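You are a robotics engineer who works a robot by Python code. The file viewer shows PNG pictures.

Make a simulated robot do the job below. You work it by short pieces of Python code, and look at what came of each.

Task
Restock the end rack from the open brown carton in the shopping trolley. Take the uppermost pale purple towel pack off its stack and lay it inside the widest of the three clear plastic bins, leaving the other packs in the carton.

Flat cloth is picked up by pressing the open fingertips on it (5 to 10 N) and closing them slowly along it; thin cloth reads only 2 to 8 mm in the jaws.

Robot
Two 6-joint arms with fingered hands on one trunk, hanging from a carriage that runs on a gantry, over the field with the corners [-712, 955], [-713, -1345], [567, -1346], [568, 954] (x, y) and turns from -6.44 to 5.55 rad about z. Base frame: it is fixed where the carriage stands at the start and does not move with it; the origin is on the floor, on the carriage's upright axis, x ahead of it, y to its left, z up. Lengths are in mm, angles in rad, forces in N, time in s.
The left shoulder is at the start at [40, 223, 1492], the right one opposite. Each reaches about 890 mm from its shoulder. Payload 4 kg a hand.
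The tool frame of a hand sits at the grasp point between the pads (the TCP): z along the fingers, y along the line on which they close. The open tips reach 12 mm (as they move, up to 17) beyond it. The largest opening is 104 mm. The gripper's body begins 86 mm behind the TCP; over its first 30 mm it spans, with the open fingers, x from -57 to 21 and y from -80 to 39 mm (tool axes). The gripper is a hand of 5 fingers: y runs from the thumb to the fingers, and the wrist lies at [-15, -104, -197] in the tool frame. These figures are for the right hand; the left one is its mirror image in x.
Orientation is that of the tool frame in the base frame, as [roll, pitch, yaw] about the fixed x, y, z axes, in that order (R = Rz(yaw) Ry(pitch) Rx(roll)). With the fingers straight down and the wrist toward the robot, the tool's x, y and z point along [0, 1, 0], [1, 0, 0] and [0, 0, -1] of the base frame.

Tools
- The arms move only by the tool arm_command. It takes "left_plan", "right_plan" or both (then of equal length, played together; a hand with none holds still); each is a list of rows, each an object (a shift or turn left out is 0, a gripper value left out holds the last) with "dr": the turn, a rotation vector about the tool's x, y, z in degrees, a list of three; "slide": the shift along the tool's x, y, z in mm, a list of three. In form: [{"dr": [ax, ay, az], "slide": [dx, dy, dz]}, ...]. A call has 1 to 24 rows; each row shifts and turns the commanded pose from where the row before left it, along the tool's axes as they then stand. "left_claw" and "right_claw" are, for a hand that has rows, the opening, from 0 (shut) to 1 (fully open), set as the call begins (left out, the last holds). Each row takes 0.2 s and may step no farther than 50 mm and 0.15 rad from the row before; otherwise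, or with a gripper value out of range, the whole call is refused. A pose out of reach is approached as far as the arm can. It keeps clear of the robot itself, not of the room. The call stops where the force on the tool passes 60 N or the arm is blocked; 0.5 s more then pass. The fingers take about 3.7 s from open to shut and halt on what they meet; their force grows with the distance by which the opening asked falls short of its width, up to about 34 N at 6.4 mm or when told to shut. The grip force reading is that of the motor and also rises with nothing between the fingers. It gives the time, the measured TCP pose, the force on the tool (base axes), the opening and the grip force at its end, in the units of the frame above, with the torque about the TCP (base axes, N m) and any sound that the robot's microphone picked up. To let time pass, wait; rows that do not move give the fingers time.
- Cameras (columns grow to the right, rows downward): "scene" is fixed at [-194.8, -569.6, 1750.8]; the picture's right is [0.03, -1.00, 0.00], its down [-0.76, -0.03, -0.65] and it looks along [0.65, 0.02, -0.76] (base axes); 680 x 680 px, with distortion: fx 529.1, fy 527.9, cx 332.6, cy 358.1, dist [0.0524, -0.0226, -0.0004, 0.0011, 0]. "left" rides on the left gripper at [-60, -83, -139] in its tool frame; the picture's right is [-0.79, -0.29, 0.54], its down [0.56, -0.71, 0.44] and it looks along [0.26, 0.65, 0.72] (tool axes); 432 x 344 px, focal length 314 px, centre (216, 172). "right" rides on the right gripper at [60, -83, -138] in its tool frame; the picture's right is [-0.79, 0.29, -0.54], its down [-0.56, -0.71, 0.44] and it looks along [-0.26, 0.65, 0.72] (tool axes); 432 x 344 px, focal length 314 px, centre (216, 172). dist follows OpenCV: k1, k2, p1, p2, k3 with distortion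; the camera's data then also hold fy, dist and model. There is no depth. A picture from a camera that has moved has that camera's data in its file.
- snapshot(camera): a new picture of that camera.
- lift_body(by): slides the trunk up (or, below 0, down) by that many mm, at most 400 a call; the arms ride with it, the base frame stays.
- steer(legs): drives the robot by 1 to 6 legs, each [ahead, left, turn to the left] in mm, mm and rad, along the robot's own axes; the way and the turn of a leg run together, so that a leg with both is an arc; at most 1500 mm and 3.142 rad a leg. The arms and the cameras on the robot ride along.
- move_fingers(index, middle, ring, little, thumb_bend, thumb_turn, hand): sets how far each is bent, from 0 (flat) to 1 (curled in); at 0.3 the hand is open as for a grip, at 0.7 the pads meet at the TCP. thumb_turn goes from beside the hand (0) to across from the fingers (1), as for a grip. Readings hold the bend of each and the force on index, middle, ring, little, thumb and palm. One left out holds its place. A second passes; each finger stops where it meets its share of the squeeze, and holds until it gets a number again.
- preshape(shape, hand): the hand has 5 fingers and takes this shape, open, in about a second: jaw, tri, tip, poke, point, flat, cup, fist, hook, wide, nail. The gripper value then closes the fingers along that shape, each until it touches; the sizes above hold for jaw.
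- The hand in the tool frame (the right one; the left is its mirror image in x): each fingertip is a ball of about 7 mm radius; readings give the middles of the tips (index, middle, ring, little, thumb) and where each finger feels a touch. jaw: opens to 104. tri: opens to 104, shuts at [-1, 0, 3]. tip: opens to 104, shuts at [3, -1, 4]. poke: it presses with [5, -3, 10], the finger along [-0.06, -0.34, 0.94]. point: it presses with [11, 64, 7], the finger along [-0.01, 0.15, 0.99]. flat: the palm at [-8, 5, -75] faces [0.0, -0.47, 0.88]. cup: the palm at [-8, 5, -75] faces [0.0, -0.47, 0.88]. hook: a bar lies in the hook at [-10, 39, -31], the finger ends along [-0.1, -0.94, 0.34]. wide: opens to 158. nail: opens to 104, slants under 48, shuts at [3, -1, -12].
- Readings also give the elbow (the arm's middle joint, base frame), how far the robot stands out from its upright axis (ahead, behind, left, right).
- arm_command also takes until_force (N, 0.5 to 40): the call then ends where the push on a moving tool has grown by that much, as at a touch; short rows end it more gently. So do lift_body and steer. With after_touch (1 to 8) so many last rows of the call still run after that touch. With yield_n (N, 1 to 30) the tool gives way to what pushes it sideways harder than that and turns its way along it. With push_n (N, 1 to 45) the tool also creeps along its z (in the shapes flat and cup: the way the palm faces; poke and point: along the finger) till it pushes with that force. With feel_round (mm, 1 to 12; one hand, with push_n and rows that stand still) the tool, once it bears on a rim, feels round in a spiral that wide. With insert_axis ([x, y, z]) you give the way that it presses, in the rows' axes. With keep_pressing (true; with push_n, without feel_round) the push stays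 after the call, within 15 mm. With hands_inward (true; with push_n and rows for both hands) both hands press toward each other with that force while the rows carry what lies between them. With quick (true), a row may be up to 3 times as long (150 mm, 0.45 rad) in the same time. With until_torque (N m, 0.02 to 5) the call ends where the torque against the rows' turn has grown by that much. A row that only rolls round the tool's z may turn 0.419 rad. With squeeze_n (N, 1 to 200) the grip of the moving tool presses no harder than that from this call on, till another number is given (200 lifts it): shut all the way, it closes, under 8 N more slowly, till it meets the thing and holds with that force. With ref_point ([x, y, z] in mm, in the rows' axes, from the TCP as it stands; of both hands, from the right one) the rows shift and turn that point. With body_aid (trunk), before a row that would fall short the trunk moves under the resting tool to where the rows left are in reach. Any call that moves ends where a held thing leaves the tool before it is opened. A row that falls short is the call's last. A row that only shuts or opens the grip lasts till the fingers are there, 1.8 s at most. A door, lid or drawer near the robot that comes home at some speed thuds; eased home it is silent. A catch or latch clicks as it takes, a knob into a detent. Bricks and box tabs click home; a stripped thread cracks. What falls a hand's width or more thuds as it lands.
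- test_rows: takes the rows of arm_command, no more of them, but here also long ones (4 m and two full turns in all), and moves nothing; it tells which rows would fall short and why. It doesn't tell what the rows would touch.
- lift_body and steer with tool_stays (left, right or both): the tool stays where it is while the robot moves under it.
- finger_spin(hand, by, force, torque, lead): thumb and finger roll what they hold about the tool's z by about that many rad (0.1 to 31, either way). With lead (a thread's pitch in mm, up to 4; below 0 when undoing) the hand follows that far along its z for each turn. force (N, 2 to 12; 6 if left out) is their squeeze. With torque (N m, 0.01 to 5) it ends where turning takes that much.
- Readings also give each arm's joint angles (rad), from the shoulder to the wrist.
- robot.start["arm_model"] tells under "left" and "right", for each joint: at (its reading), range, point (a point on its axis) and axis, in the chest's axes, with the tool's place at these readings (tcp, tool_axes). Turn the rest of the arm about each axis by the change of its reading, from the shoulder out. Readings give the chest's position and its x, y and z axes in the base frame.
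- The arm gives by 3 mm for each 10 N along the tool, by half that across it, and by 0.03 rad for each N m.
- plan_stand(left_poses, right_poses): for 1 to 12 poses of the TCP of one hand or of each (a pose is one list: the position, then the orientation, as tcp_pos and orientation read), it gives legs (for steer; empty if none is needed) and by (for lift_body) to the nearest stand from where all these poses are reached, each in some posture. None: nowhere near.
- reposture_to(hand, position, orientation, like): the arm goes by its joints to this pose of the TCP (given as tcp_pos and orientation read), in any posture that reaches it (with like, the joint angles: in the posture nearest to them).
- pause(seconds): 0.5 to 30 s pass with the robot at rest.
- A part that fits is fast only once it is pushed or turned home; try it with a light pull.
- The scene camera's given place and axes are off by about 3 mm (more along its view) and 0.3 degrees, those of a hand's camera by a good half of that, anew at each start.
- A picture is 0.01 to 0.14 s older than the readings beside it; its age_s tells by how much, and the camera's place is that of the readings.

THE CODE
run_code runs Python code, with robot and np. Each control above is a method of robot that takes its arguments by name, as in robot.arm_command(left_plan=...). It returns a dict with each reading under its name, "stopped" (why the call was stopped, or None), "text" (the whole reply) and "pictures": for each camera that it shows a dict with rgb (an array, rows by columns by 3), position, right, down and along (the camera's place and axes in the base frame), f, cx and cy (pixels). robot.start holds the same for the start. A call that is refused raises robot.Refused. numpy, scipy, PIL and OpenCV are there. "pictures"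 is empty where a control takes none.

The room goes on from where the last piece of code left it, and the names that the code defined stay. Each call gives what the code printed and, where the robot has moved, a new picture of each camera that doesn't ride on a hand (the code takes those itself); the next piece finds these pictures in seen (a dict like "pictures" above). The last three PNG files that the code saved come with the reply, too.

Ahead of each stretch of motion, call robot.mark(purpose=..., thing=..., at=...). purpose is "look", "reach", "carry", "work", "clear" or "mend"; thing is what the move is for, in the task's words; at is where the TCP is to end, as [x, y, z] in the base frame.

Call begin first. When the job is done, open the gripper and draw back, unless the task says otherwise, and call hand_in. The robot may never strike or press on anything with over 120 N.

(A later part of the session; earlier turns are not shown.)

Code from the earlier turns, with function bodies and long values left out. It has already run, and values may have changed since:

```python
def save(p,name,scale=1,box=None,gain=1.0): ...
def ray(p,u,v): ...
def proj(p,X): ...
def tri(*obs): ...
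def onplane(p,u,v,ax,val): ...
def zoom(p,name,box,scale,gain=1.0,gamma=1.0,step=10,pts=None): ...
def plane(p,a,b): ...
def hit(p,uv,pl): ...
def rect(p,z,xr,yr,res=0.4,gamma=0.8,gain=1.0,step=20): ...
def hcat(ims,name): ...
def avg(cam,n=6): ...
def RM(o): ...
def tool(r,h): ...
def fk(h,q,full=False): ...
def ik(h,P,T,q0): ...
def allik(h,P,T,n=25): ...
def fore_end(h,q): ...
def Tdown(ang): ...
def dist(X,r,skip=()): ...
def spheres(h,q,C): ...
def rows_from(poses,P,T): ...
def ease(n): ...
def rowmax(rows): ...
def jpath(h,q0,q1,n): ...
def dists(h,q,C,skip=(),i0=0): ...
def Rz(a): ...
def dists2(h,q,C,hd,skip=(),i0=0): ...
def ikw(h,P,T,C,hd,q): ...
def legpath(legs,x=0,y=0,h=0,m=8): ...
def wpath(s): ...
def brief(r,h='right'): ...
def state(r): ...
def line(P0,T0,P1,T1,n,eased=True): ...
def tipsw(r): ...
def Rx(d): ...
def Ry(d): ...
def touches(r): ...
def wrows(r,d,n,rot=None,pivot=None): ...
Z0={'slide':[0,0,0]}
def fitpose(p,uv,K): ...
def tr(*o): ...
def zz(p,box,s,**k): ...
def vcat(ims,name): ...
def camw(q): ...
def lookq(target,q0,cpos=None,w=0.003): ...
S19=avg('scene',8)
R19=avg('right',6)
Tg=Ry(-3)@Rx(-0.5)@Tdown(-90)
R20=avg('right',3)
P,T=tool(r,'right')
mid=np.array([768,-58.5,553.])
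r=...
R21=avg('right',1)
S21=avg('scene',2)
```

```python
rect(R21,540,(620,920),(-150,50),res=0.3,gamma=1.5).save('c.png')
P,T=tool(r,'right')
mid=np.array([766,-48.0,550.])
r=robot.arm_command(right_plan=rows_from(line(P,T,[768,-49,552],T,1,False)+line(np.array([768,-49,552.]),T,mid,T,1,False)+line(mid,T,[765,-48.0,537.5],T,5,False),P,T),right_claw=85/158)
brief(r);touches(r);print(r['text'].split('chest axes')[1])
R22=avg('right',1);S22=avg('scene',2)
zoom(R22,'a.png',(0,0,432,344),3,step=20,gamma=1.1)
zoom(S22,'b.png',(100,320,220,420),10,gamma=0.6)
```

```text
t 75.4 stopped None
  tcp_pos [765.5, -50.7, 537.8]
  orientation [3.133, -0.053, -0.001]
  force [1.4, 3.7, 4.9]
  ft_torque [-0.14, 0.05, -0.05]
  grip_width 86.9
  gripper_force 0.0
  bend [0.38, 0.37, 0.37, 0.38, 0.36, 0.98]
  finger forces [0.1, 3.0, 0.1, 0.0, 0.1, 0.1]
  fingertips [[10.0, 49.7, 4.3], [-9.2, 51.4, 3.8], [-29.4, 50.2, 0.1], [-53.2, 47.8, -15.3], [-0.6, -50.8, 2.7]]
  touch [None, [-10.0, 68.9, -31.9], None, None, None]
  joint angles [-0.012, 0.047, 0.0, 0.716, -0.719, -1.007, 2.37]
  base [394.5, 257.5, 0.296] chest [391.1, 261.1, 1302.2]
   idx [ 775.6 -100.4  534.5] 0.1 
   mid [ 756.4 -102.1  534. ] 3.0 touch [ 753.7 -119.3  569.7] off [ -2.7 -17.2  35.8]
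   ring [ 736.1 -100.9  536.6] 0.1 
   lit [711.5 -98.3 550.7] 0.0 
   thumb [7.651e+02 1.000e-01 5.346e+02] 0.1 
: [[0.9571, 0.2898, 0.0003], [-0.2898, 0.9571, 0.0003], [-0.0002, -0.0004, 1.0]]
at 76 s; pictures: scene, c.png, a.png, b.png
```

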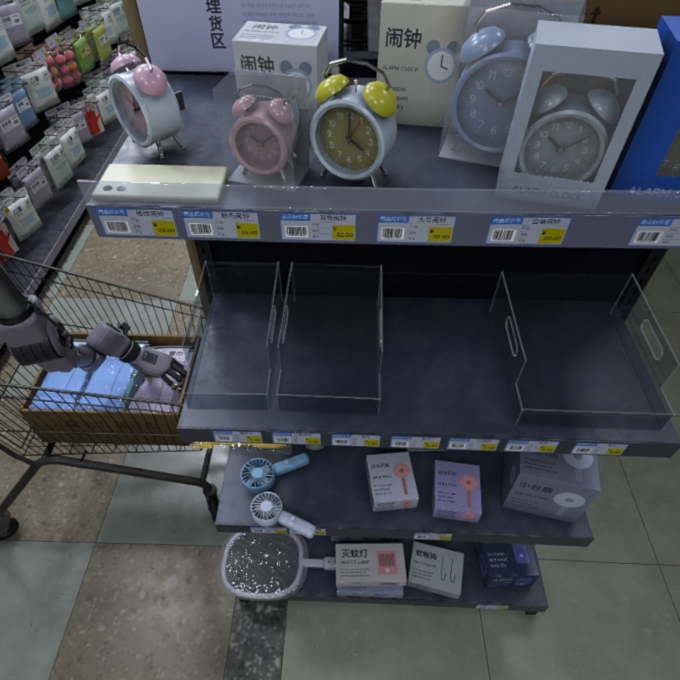

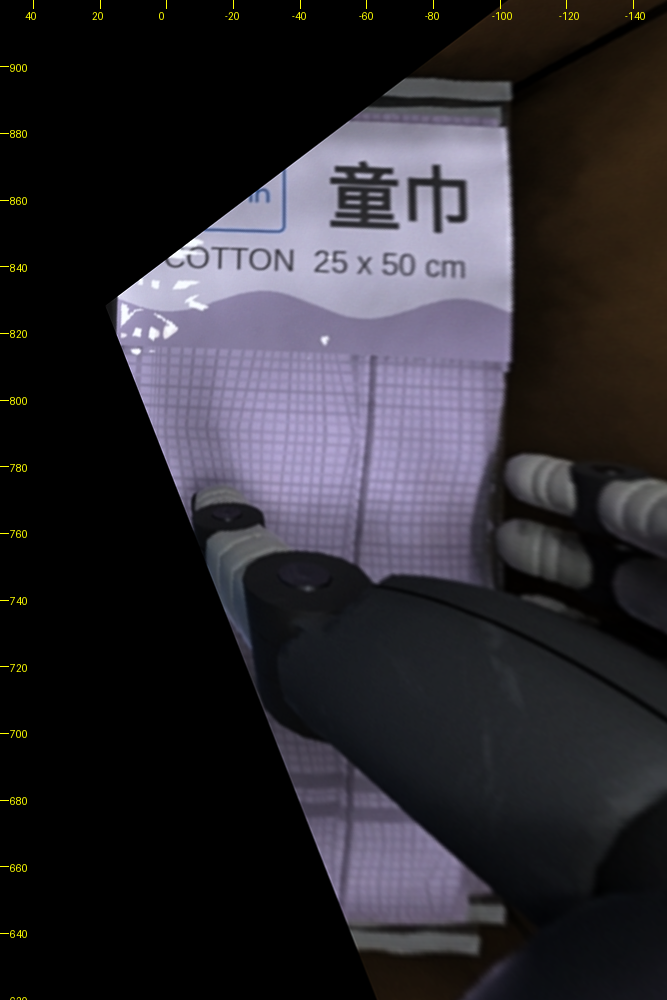

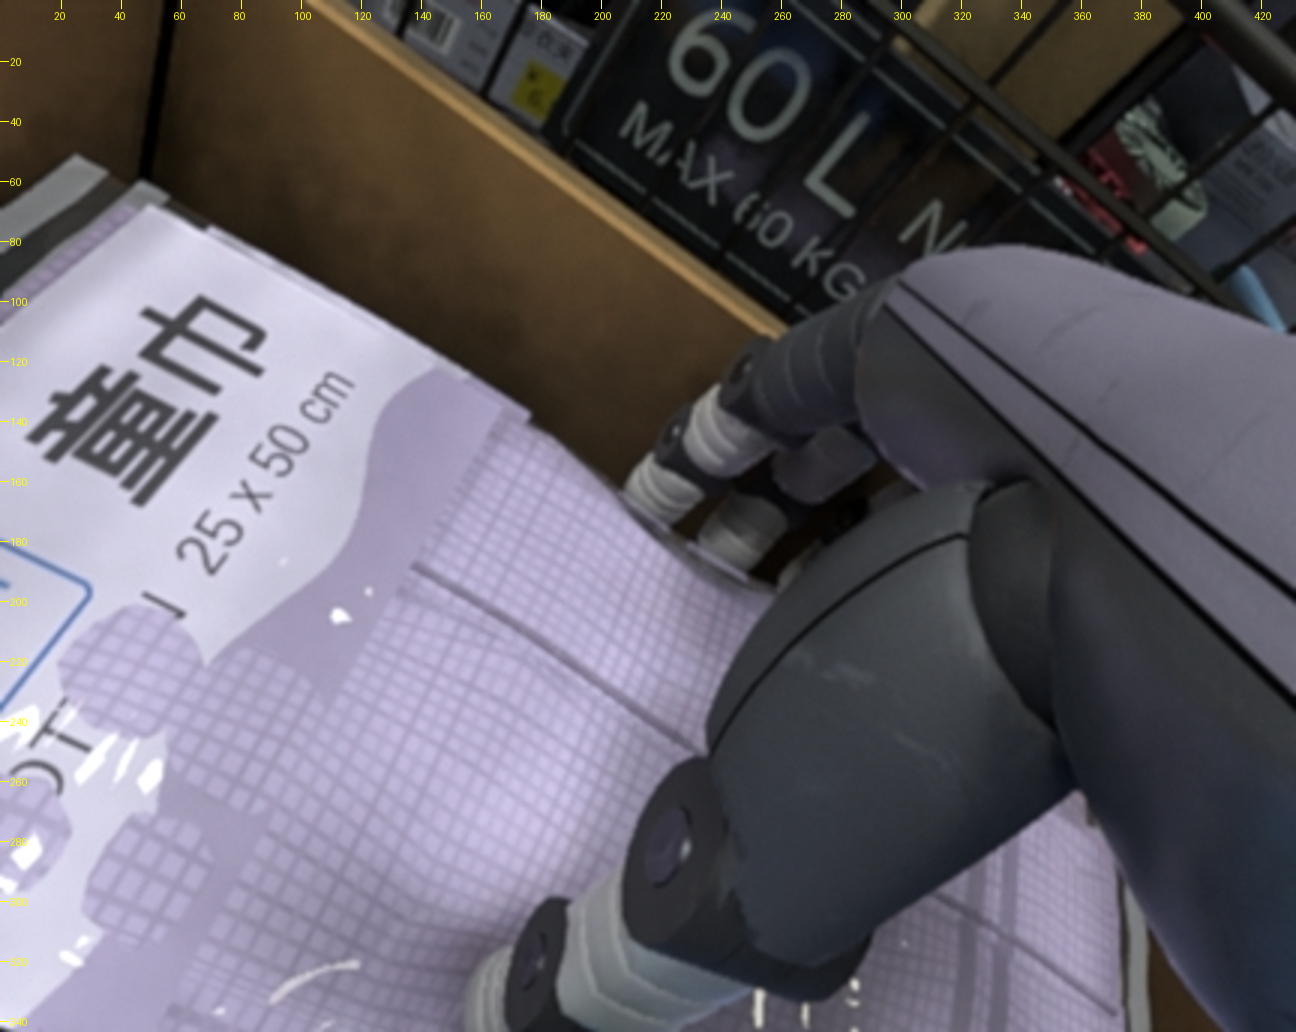

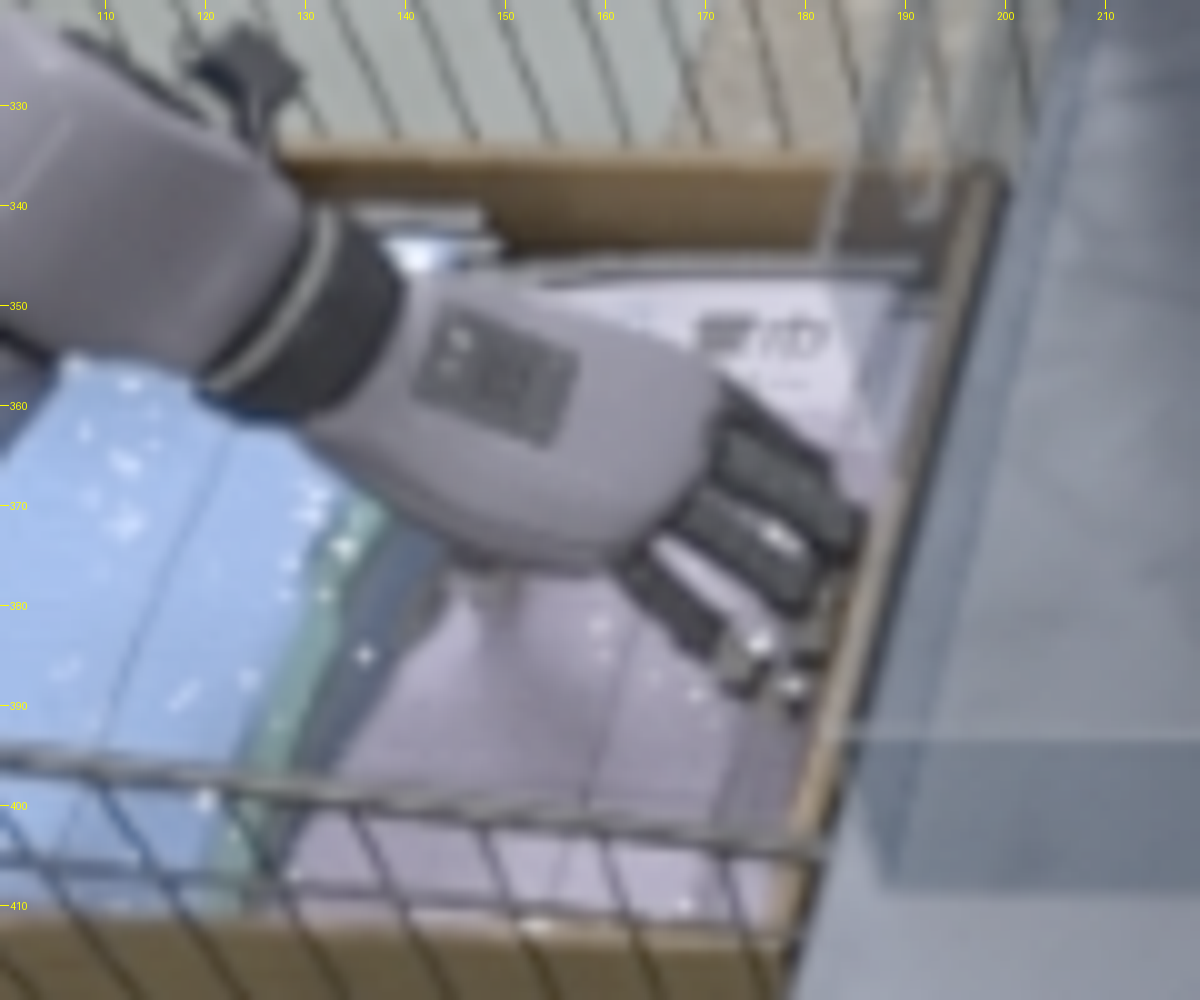

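```python
robot.mark(purpose='reach',thing='uppermost pale purple towel pack',at=[765,-46,538])
r=robot.arm_command(right_plan=wrows(r,[0,4,0],4)+[Z0]*2,right_claw=55/158,squeeze_n=7,push_n=6)
brief(r);touches(r);print(r['text'].split('chest axes')[1])
R23=avg('right',1);S23=avg('scene',1)
zoom(R23,'a.png',(0,0,432,344),3,step=20,gamma=1.1)
zoom(S23,'b.png',(100,320,220,420),10,gamma=0.6)
```

```text
t 78.2 stopped None
  tcp_pos [766.3, -48.9, 536.2]
  orientation [3.138, -0.054, 0.001]
  force [0.9, -0.4, 6.1]
  ft_torque [0.09, -0.01, 0.06]
  grip_width 49.2
  gripper_force 1.1
  bend [0.53, 0.53, 0.55, 0.57, 0.5, 1.0]
  finger forces [0.1, 0.1, 0.0, 0.1, 0.0, 0.0]
  fingertips [[8.4, 28.8, 3.7], [-9.8, 29.0, 2.7], [-27.5, 26.5, -0.2], [-47.4, 23.9, -11.5], [-0.7, -36.8, 3.5]]
  joint angles [-0.007, 0.045, 0.0, 0.707, -0.723, -0.998, 2.372]
  base [394.5, 257.5, 0.296] chest [391.1, 260.2, 1302.3]
   idx [774.9 -77.7 533.1] 0.1 
   mid [756.7 -77.9 533.1] 0.1 
   ring [738.9 -75.4 535. ] 0.0 
   lit [718.4 -72.8 545.2] 0.1 
   thumb [765.8 -12.1 532.5] 0.0 
: [[0.9571, 0.2898, 0.0001], [-0.2898, 0.9571, -0.0004], [-0.0002, 0.0003, 1.0]]
at 79 s; pictures: scene, a.png, b.png
```

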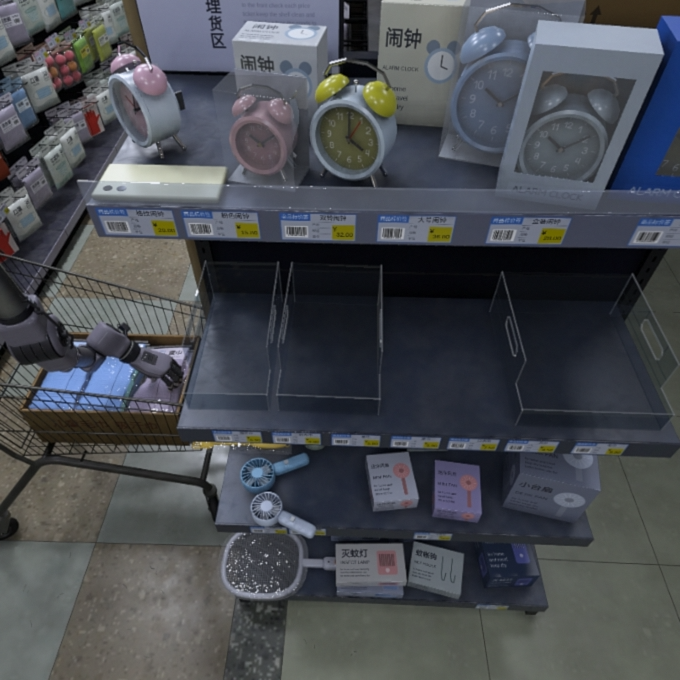

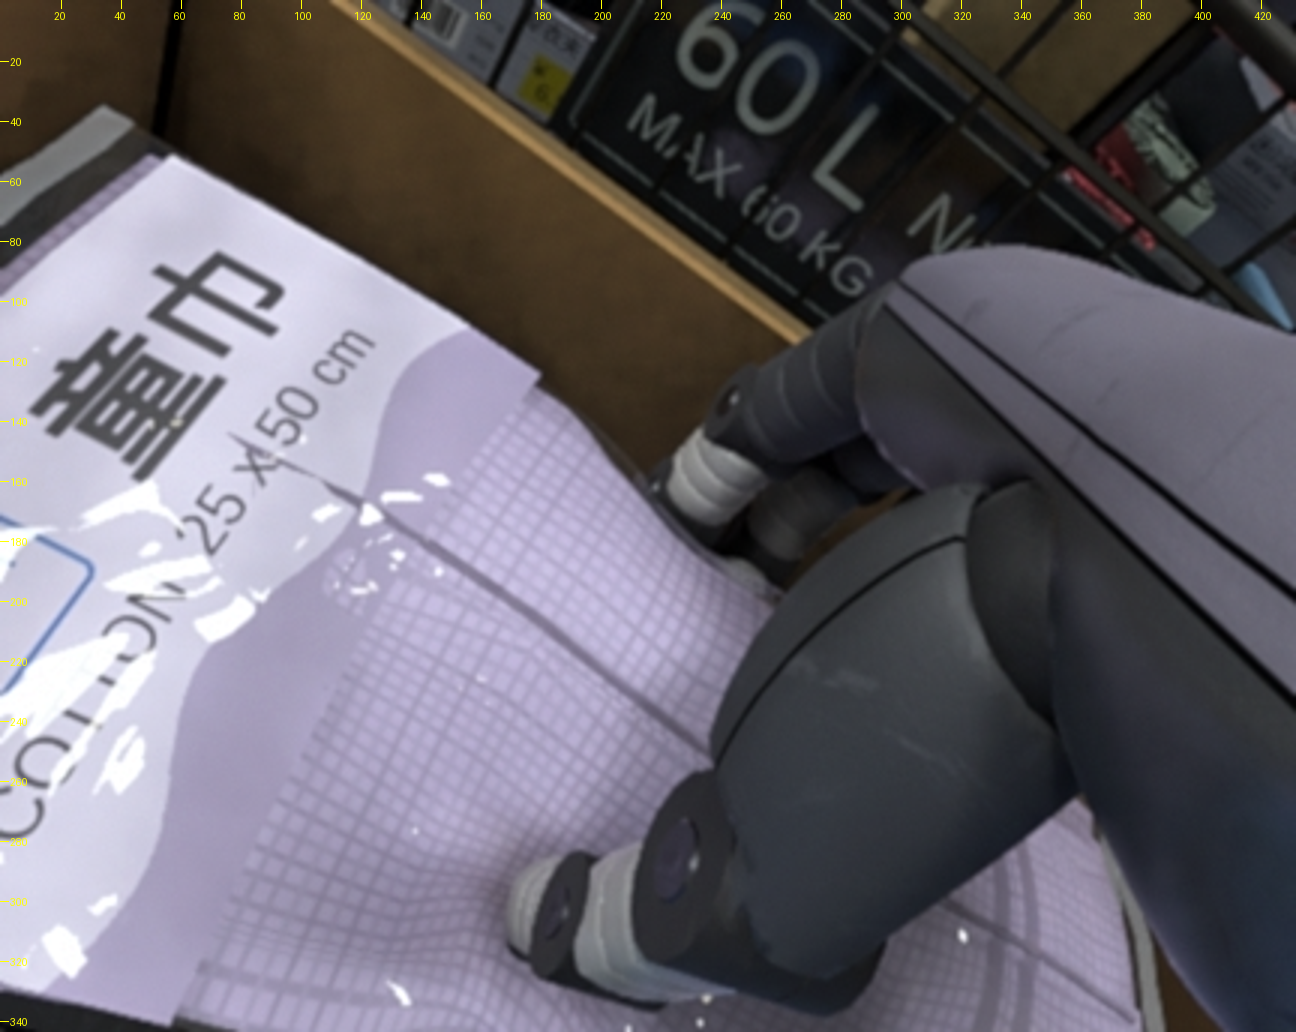

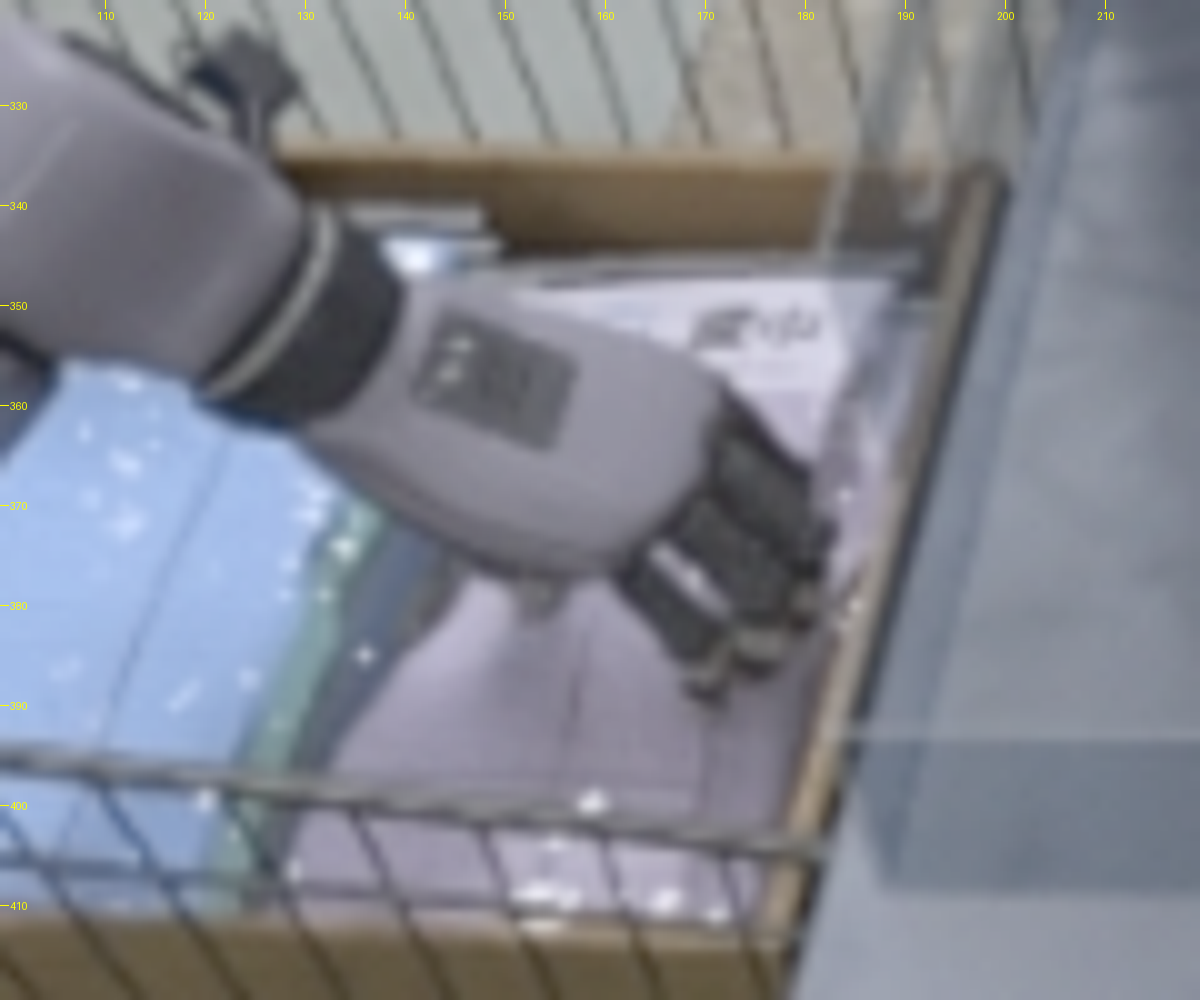

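```python
r=robot.arm_command(right_plan=[Z0]*8,right_claw=0,squeeze_n=7,push_n=3.5)
brief(r);touches(r);print(r['text'].split('chest axes')[1])
R24=avg('right',1);S24=avg('scene',1)
zoom(R24,'a.png',(0,0,432,344),3,step=20,gamma=1.1)
zoom(S24,'b.png',(100,320,220,420),10,gamma=0.6)
```

```text
t 83.1 stopped None
  tcp_pos [764.6, -51.8, 538.6]
  orientation [3.134, -0.05, 0.001]
  force [-0.6, -1.8, 6.0]
  ft_torque [0.09, 0.08, 0.12]
  grip_width 25.2
  gripper_force 6.8
  bend [0.63, 0.62, 0.62, 0.64, 0.59, 1.0]
  finger forces [0.0, 0.0, 0.0, 0.0, 0.0, 0.0]
  fingertips [[7.2, 15.6, 4.1], [-10.1, 18.1, 3.3], [-26.5, 16.7, 1.5], [-45.8, 16.5, -12.4], [-0.3, -21.8, 1.9]]
  joint angles [-0.016, 0.045, 0.0, 0.728, -0.716, -1.011, 2.36]
  base [394.5, 257.5, 0.296] chest [391.0, 260.0, 1302.3]
   idx [772.  -67.4 535. ] 0.0 
   mid [754.7 -69.9 534.9] 0.0 
   ring [738.2 -68.5 535.9] 0.0 
   lit [718.2 -68.3 548.8] 0.0 
   thumb [764.4 -30.  536.5] 0.0 
: [[0.9571, 0.2898, 0.0], [-0.2898, 0.9571, -0.0005], [-0.0001, 0.0005, 1.0]]
at 84 s; pictures: scene, a.png, b.png
```

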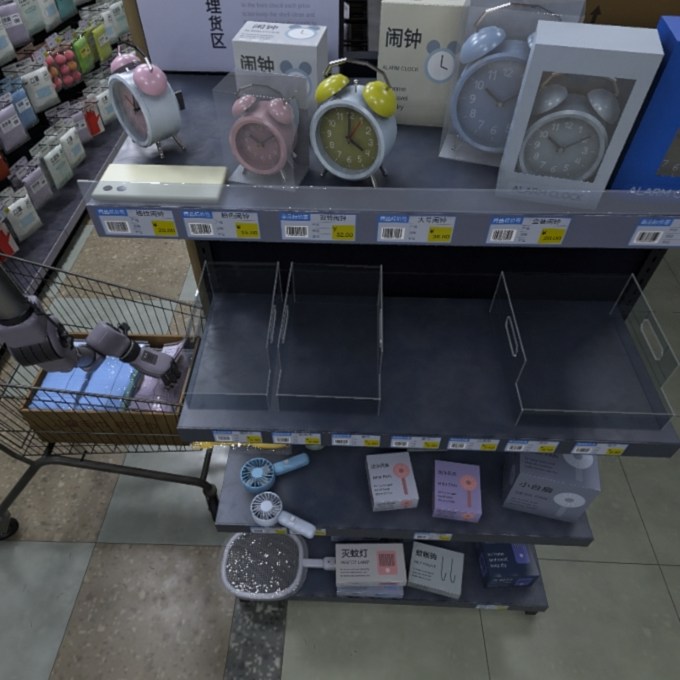

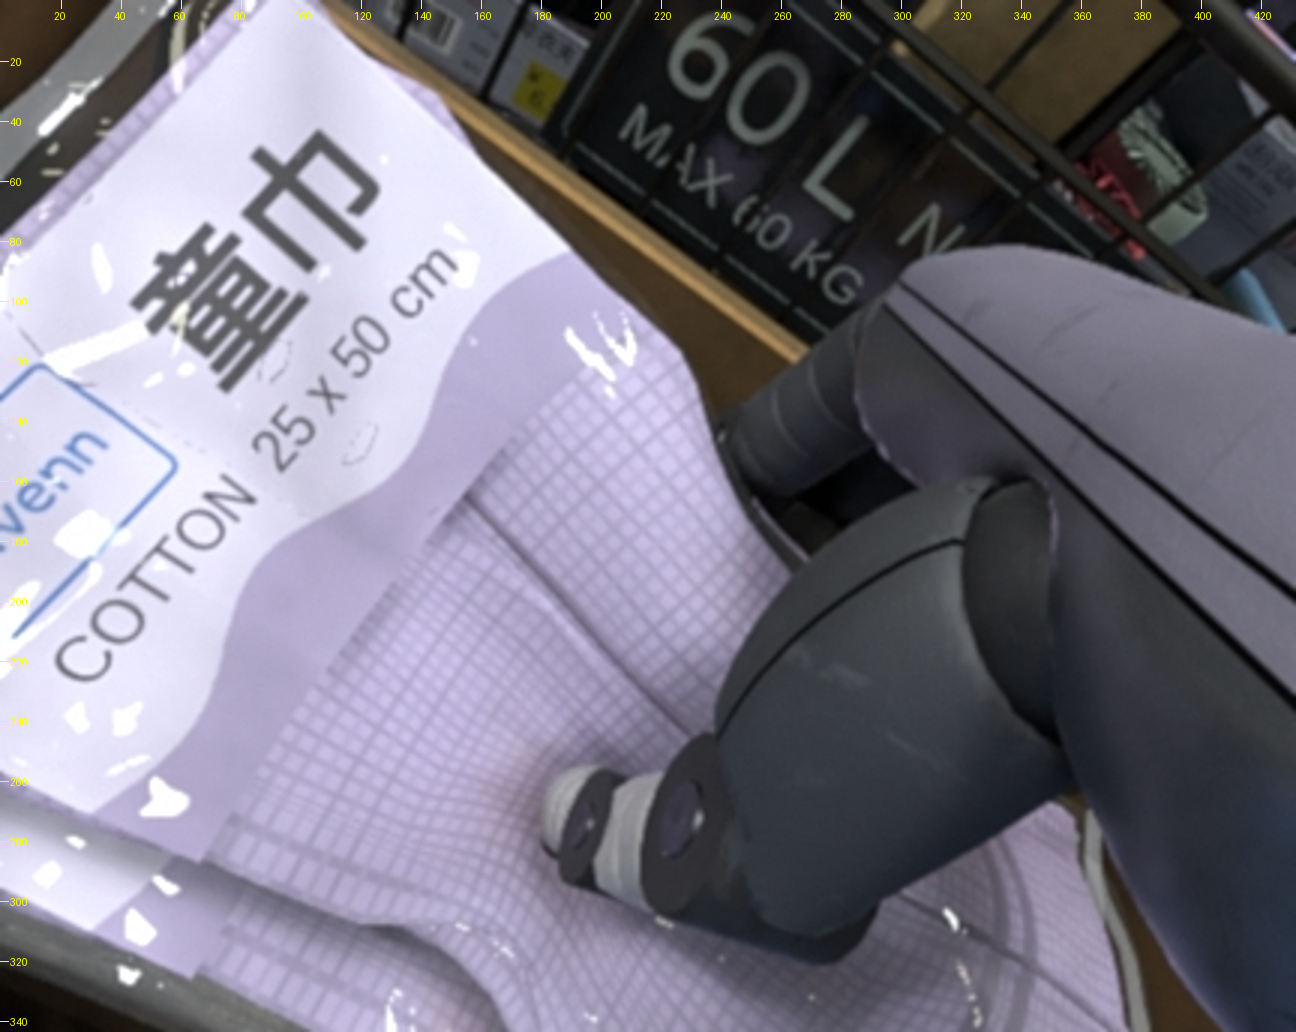

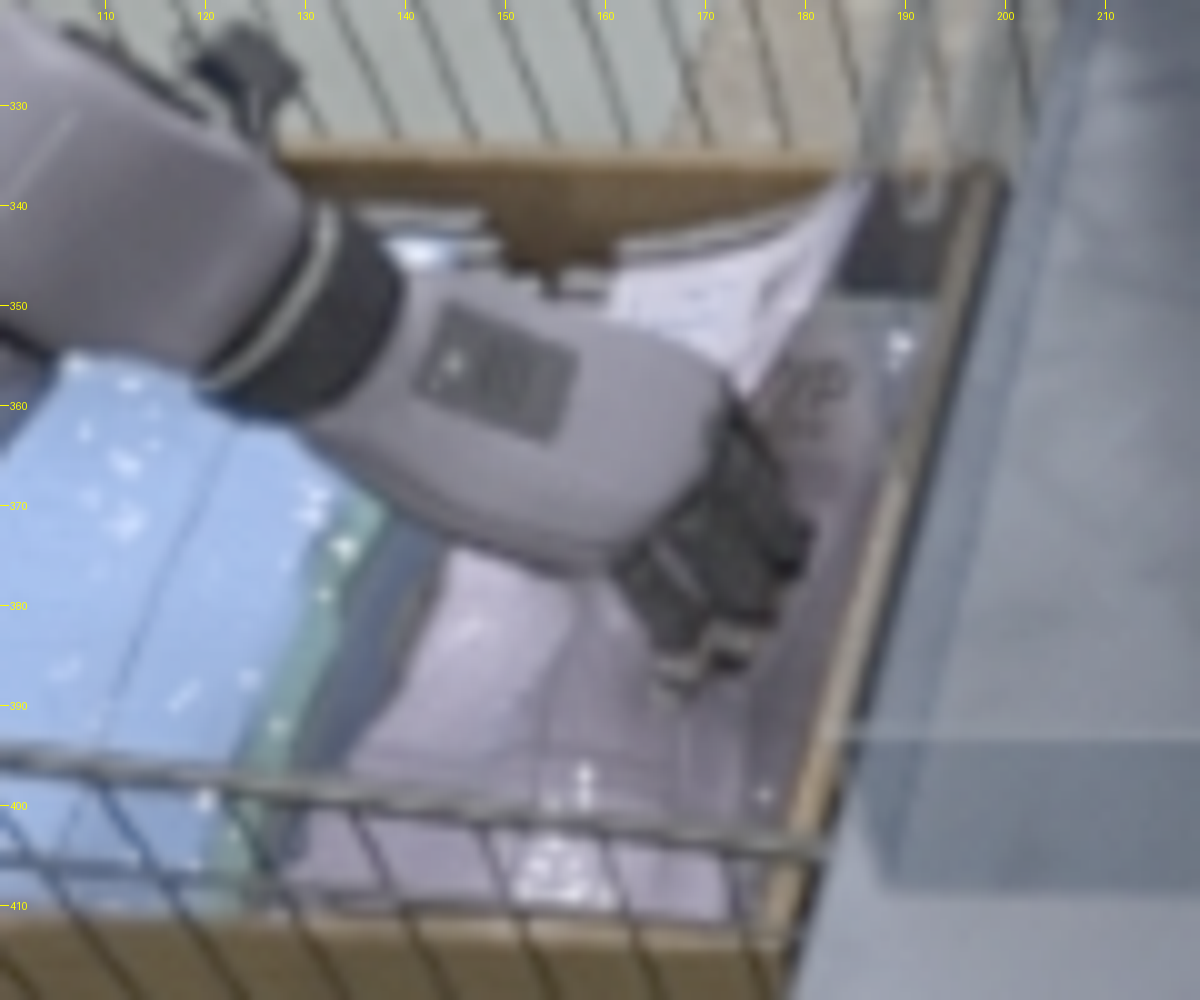

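```python
robot.mark(purpose='carry',thing='uppermost pale purple towel pack',at=[765,-50,589])
P,T=tool(r,'right')
poses=[(P+np.array([0,2*d/50,d]),T) for d in (3,7,12,18,25,33,42,50)]
r=robot.arm_command(right_plan=rows_from(poses,P,T))
brief(r);touches(r);print(r['text'].split('chest axes')[1])
R25=avg('right',1);S25=avg('scene',1)
zoom(R25,'a.png',(0,0,432,344),3,step=20,gamma=1.1)
zoom(S25,'b.png',(100,320,220,420),10,gamma=0.6)
```

```text
t 86.0 stopped None
  tcp_pos [764.0, -48.3, 586.8]
  orientation [3.134, -0.05, -0.001]
  force [-0.7, -0.5, -0.4]
  ft_torque [-0.02, -0.02, 0.05]
  grip_width 5.6
  gripper_force 7.4
  bend [0.7, 0.7, 0.71, 0.71, 0.67, 1.0]
  finger forces [0.0, 0.0, 0.1, 0.0, 0.1, 0.0]
  fingertips [[5.4, 7.7, 3.6], [-10.0, 6.8, 3.2], [-26.8, 4.6, 0.9], [-43.8, 4.7, -12.0], [1.2, -9.6, 1.8]]
  joint angles [-0.141, 0.044, 0.0, 1.077, -0.644, -1.19, 2.21]
  base [394.5, 257.5, 0.296] chest [390.9, 260.5, 1302.3]
   idx [769.6 -56.  583.5] 0.0 
   mid [754.2 -55.1 583.2] 0.0 
   ring [737.3 -52.9 584.6] 0.1 
   lit [719.6 -52.9 596.6] 0.0 
   thumb [765.3 -38.7 585. ] 0.1 
: [[0.9571, 0.2898, 0.0], [-0.2898, 0.9571, 0.0], [0.0, 0.0, 1.0]]
at 87 s; pictures: scene, a.png, b.png
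```

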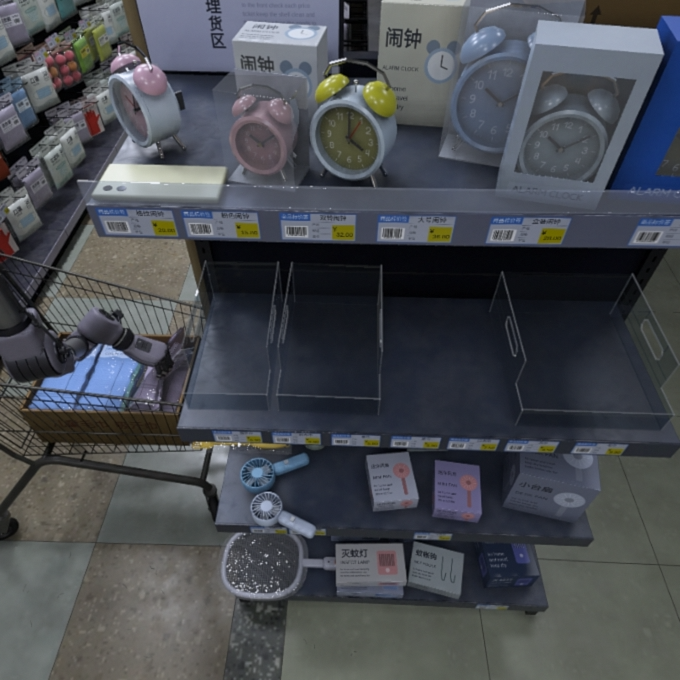

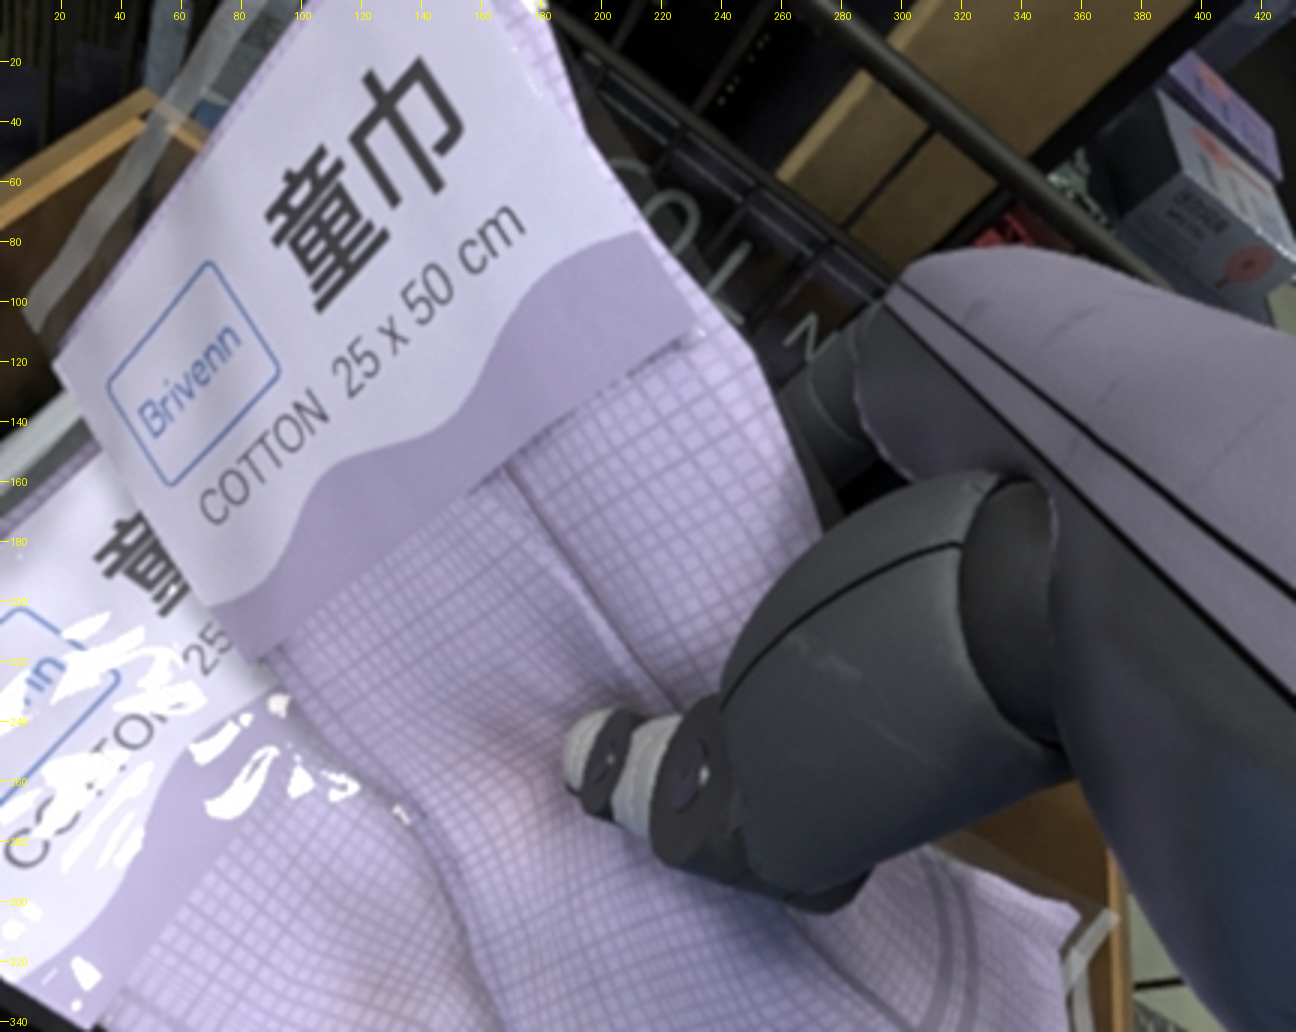

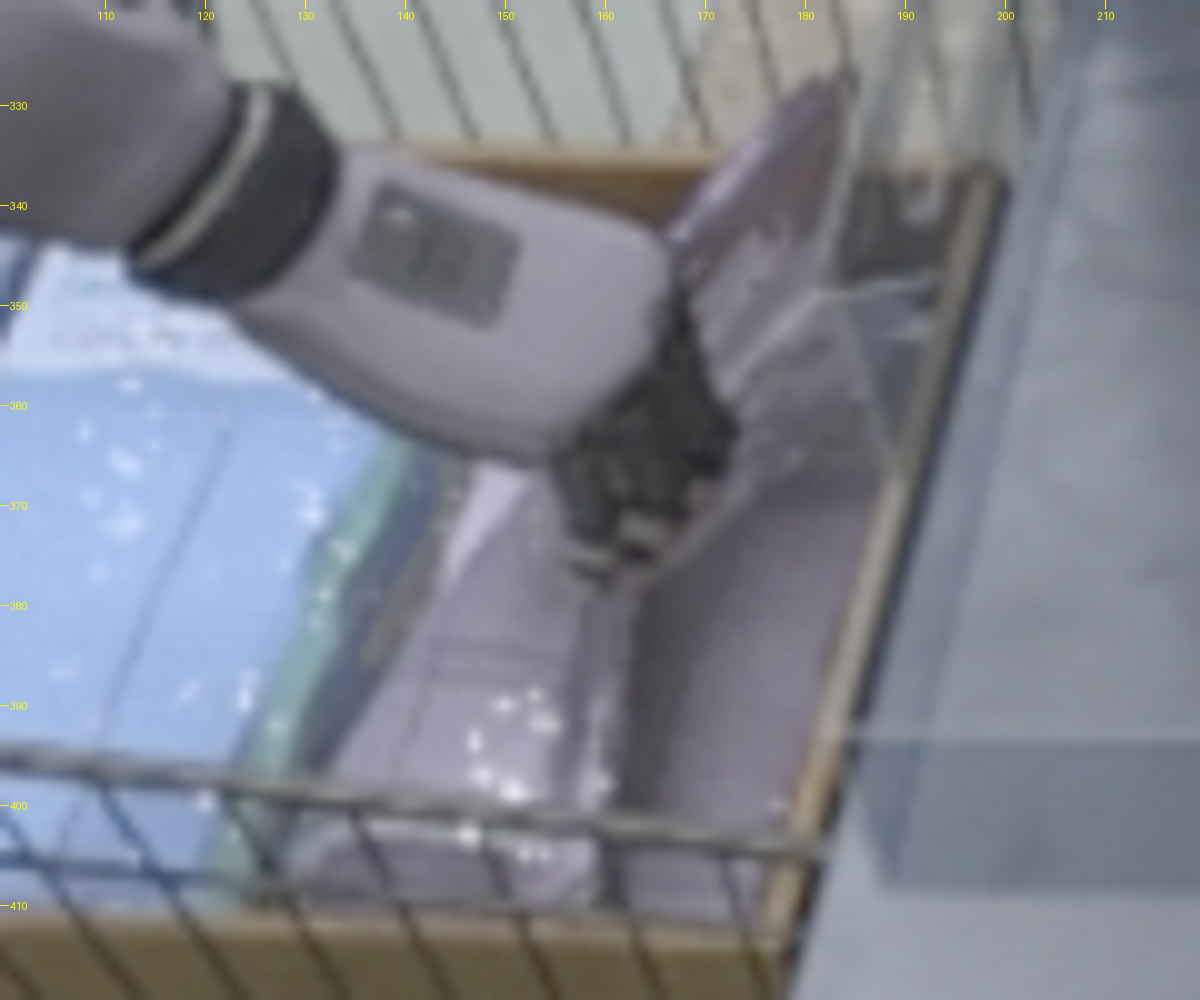

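```python
robot.mark(purpose='carry',thing='uppermost pale purple towel pack',at=[775,-48,800])
P,T=tool(r,'right')
r=robot.arm_command(right_plan=rows_from(line(P,T,[775,-48,800],T,11),P,T))
brief(r);print(r['text'].split('chest axes')[1])
R26=avg('right',1);S26=avg('scene',2)
zoom(R26,'a.png',(0,0,432,344),3,step=20,gamma=0.9)
zoom(S26,'b.png',(20,220,220,430),6,gamma=0.7)
```

```text
t 89.5 stopped None
  tcp_pos [773.7, -45.5, 799.3]
  orientation [3.135, -0.052, 0.0]
  force [-0.1, 0.4, -0.6]
  ft_torque [-0.01, -0.02, -0.01]
  grip_width 2.8
  gripper_force 6.4
  bend [0.7, 0.71, 0.71, 0.71, 0.68, 1.0]
  finger forces [0.0, 0.0, 0.0, 0.1, 0.1, 0.0]
  fingertips [[5.4, 7.7, 3.6], [-9.8, 5.3, 3.7], [-26.3, 2.5, 0.7], [-44.1, 3.0, -12.2], [1.8, -8.0, 2.5]]
  joint angles [-0.276, 0.082, 0.0, 1.922, -0.569, -1.785, 1.813]
  base [394.5, 257.5, 0.296] chest [390.8, 260.5, 1302.3]
: [[0.9571, 0.2898, -0.0001], [-0.2898, 0.9571, 0.0001], [0.0001, 0.0, 1.0]]
at 90 s; pictures: scene, a.png, b.png
```

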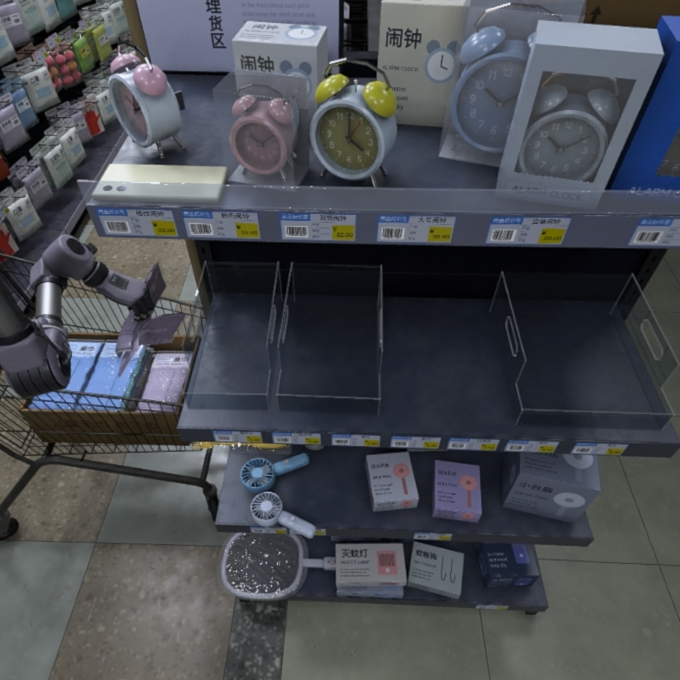

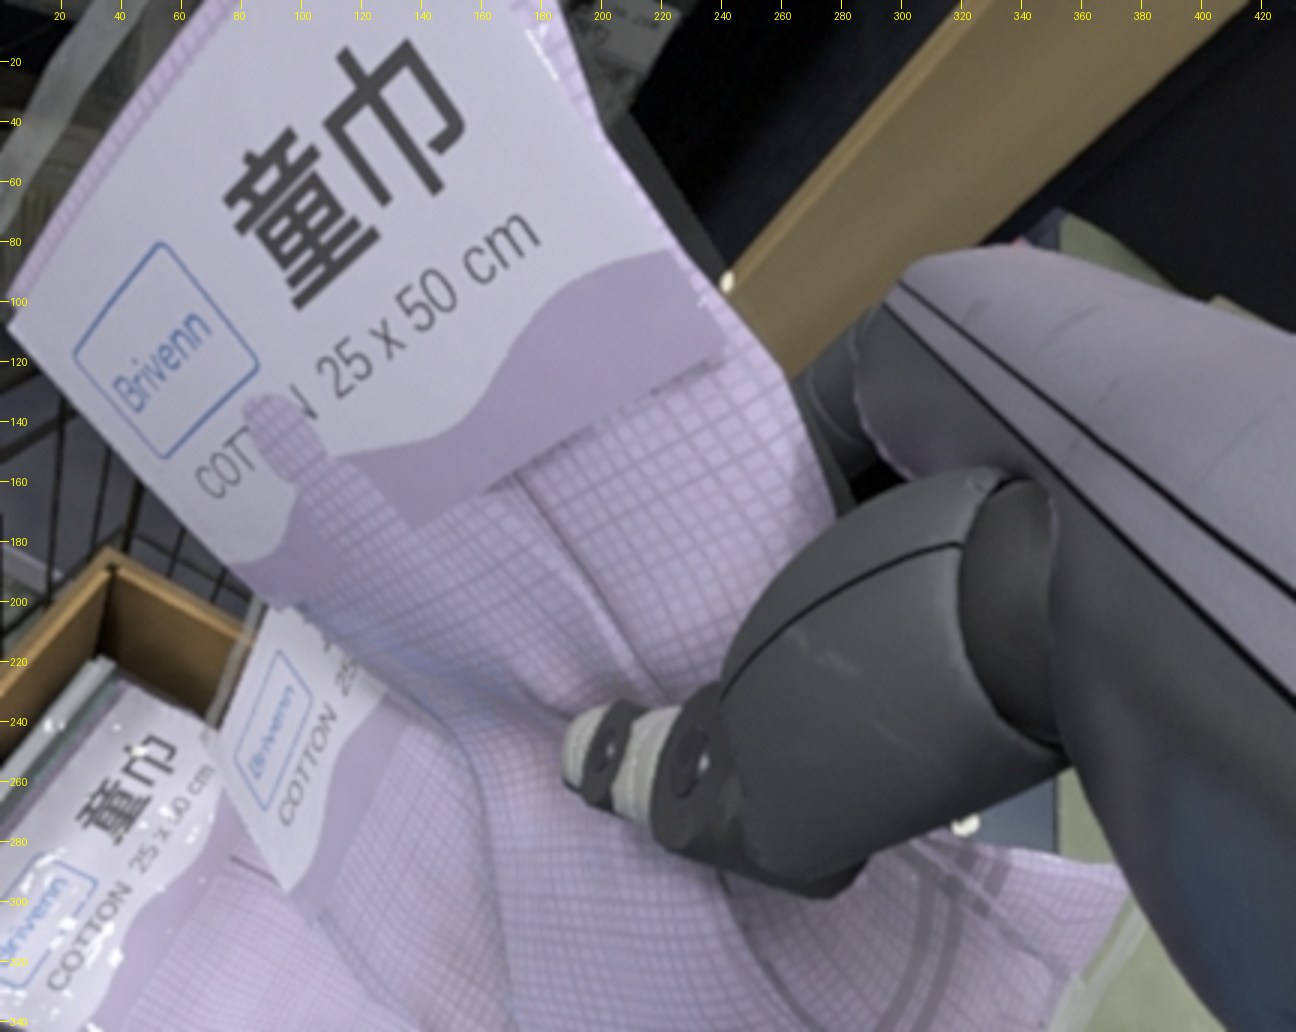

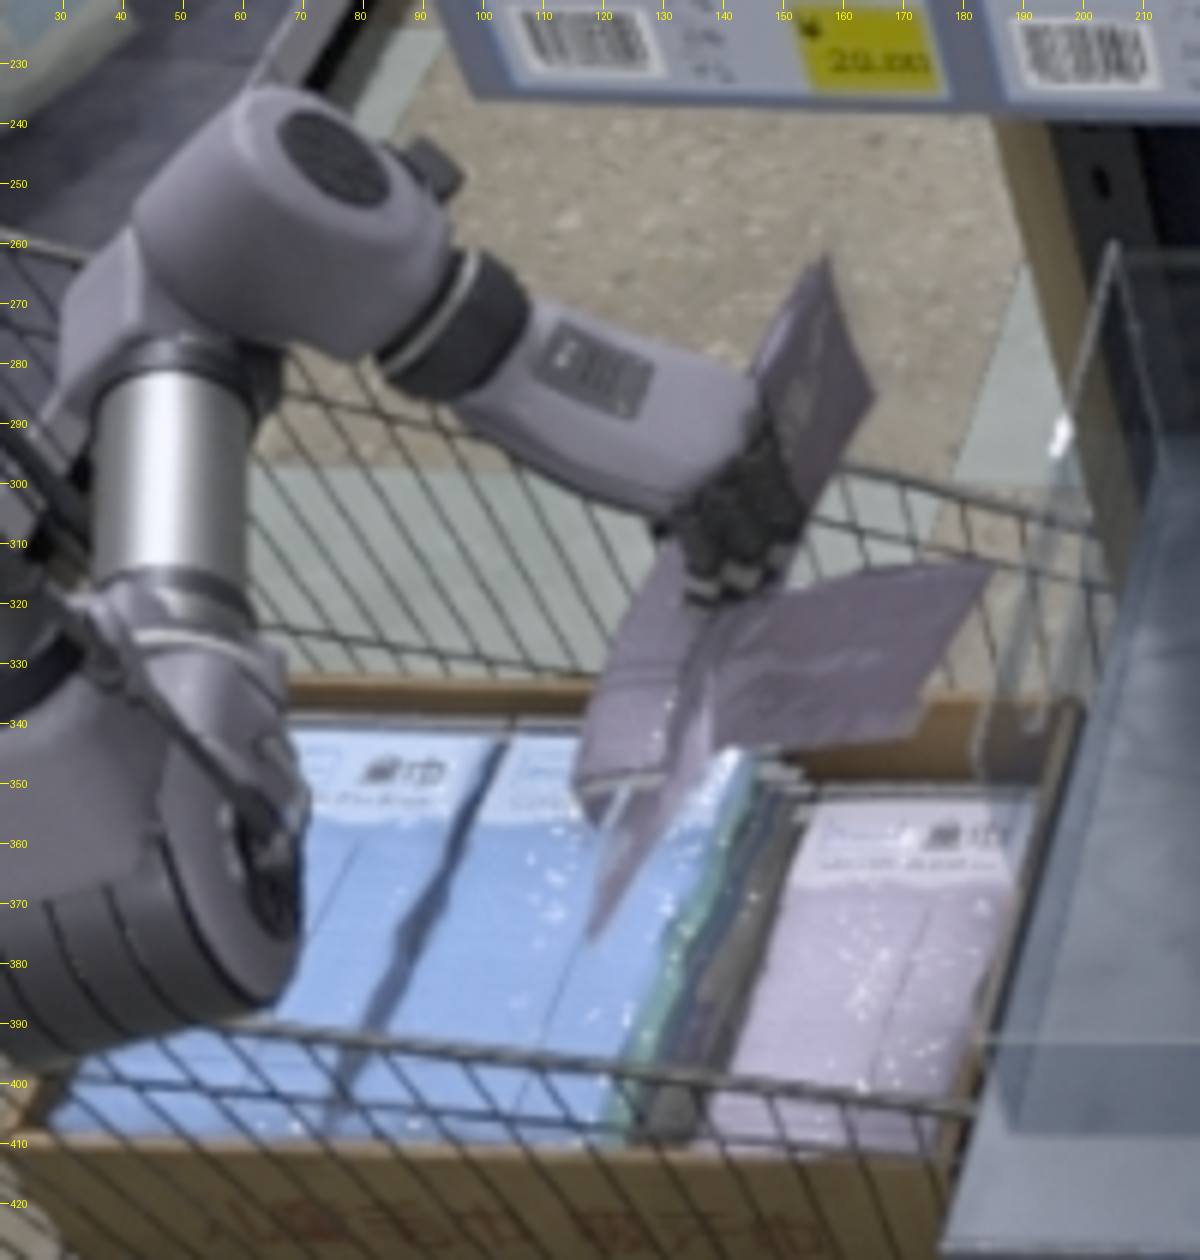

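```python
print('2nd far-left',tr((R26,72,247),(S26,171,341)))
print('3rd crease',tr((R26,76.5,285.5),(S26,174.5,371)),'3rd FR',[onplane(R26,44,226,2,z) for z in (533,522,510)], 'ch',tr((R26,47,253),(S26,185,358.5)))
print('1st far-left',tr((R26,2,109),(S26,165,286)))
Pt=np.array(r['right_tcp_pos'])
for name,uv in [('2nd FR',(185,313)),('2nd near-left',(118,376)),('2nd mid-left',(138,345)),('1st FR',(157,262)),('1st NR',(115,350)),('1st NL',(130,349))]:
    print(name,[(onplane(S26,*uv,2,z).round().tolist(),round(np.linalg.norm(onplane(S26,*uv,2,z)-Pt))) for z in (680,720,760,800,840)])
print('2nd card NL',[onplane(R26,95,297,2,z) for z in (680,700,720)])
```

```text
2nd far-left (array([834. , -67.6, 616.1]), [0.3, 0.3])
3rd crease (array([805.6, -62.4, 514.1]), [1.7, 1.7]) 3rd FR [array([ 877.6, -102. ,  533. ]), array([ 878.9, -105.8,  522. ]), array([ 880.4, -109.9,  510. ])] ch (array([856.7, -81.6, 512.5]), [0.5, 0.5])
1st far-left (array([906.1, -68.7, 764.1]), [0.6, 0.6])
2nd FR [([888.0, -108.0, 680.0], 177), ([848.0, -126.0, 720.0], 135), ([807.0, -143.0, 760.0], 110), ([767.0, -160.0, 800.0], 115), ([726.0, -177.0, 840.0], 146)]
2nd near-left [([651.0, 13.0, 680.0], 181), ([619.0, -9.0, 720.0], 178), ([587.0, -30.0, 760.0], 191), ([556.0, -52.0, 800.0], 218), ([524.0, -74.0, 840.0], 254)]
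2nd mid-left [([760.0, -8.0, 680.0], 126), ([724.0, -29.0, 720.0], 95), ([688.0, -50.0, 760.0], 94), ([653.0, -71.0, 800.0], 124), ([617.0, -92.0, 840.0], 168)]
1st FR [([1113.0, 28.0, 680.0], 367), ([1064.0, 6.0, 720.0], 305), ([1015.0, -17.0, 760.0], 246), ([966.0, -39.0, 800.0], 193), ([917.0, -61.0, 840.0], 150)]
1st NR [([740.0, 48.0, 680.0], 155), ([705.0, 25.0, 720.0], 126), ([670.0, 2.0, 760.0], 121), ([635.0, -21.0, 800.0], 141), ([600.0, -44.0, 840.0], 178)]
1st NL [([744.0, 9.0, 680.0], 134), ([710.0, -13.0, 720.0], 107), ([674.0, -34.0, 760.0], 107), ([639.0, -56.0, 800.0], 135), ([604.0, -78.0, 840.0], 177)]
2nd card NL [array([799. , -22.6, 680. ]), array([801.2, -17.9, 700. ]), array([803.3, -13.1, 720. ])]
at 90 s; pictures: none, as the robot has not moved
```

```python
R27=avg('right',5);S27=avg('scene',8)
zoom(S27,'b.png',(100,250,210,420),8,gamma=0.6,pts=proj(S27,tipsw(r)+[-4,-3,0]))
zoom(R27,'a.png',(0,170,220,344),6,gamma=1.3)
zoom(R27,'c.png',(212,230,432,344),6,gamma=1.3)
```

```text
at 91 s; pictures: b.png, a.png, c.png
```

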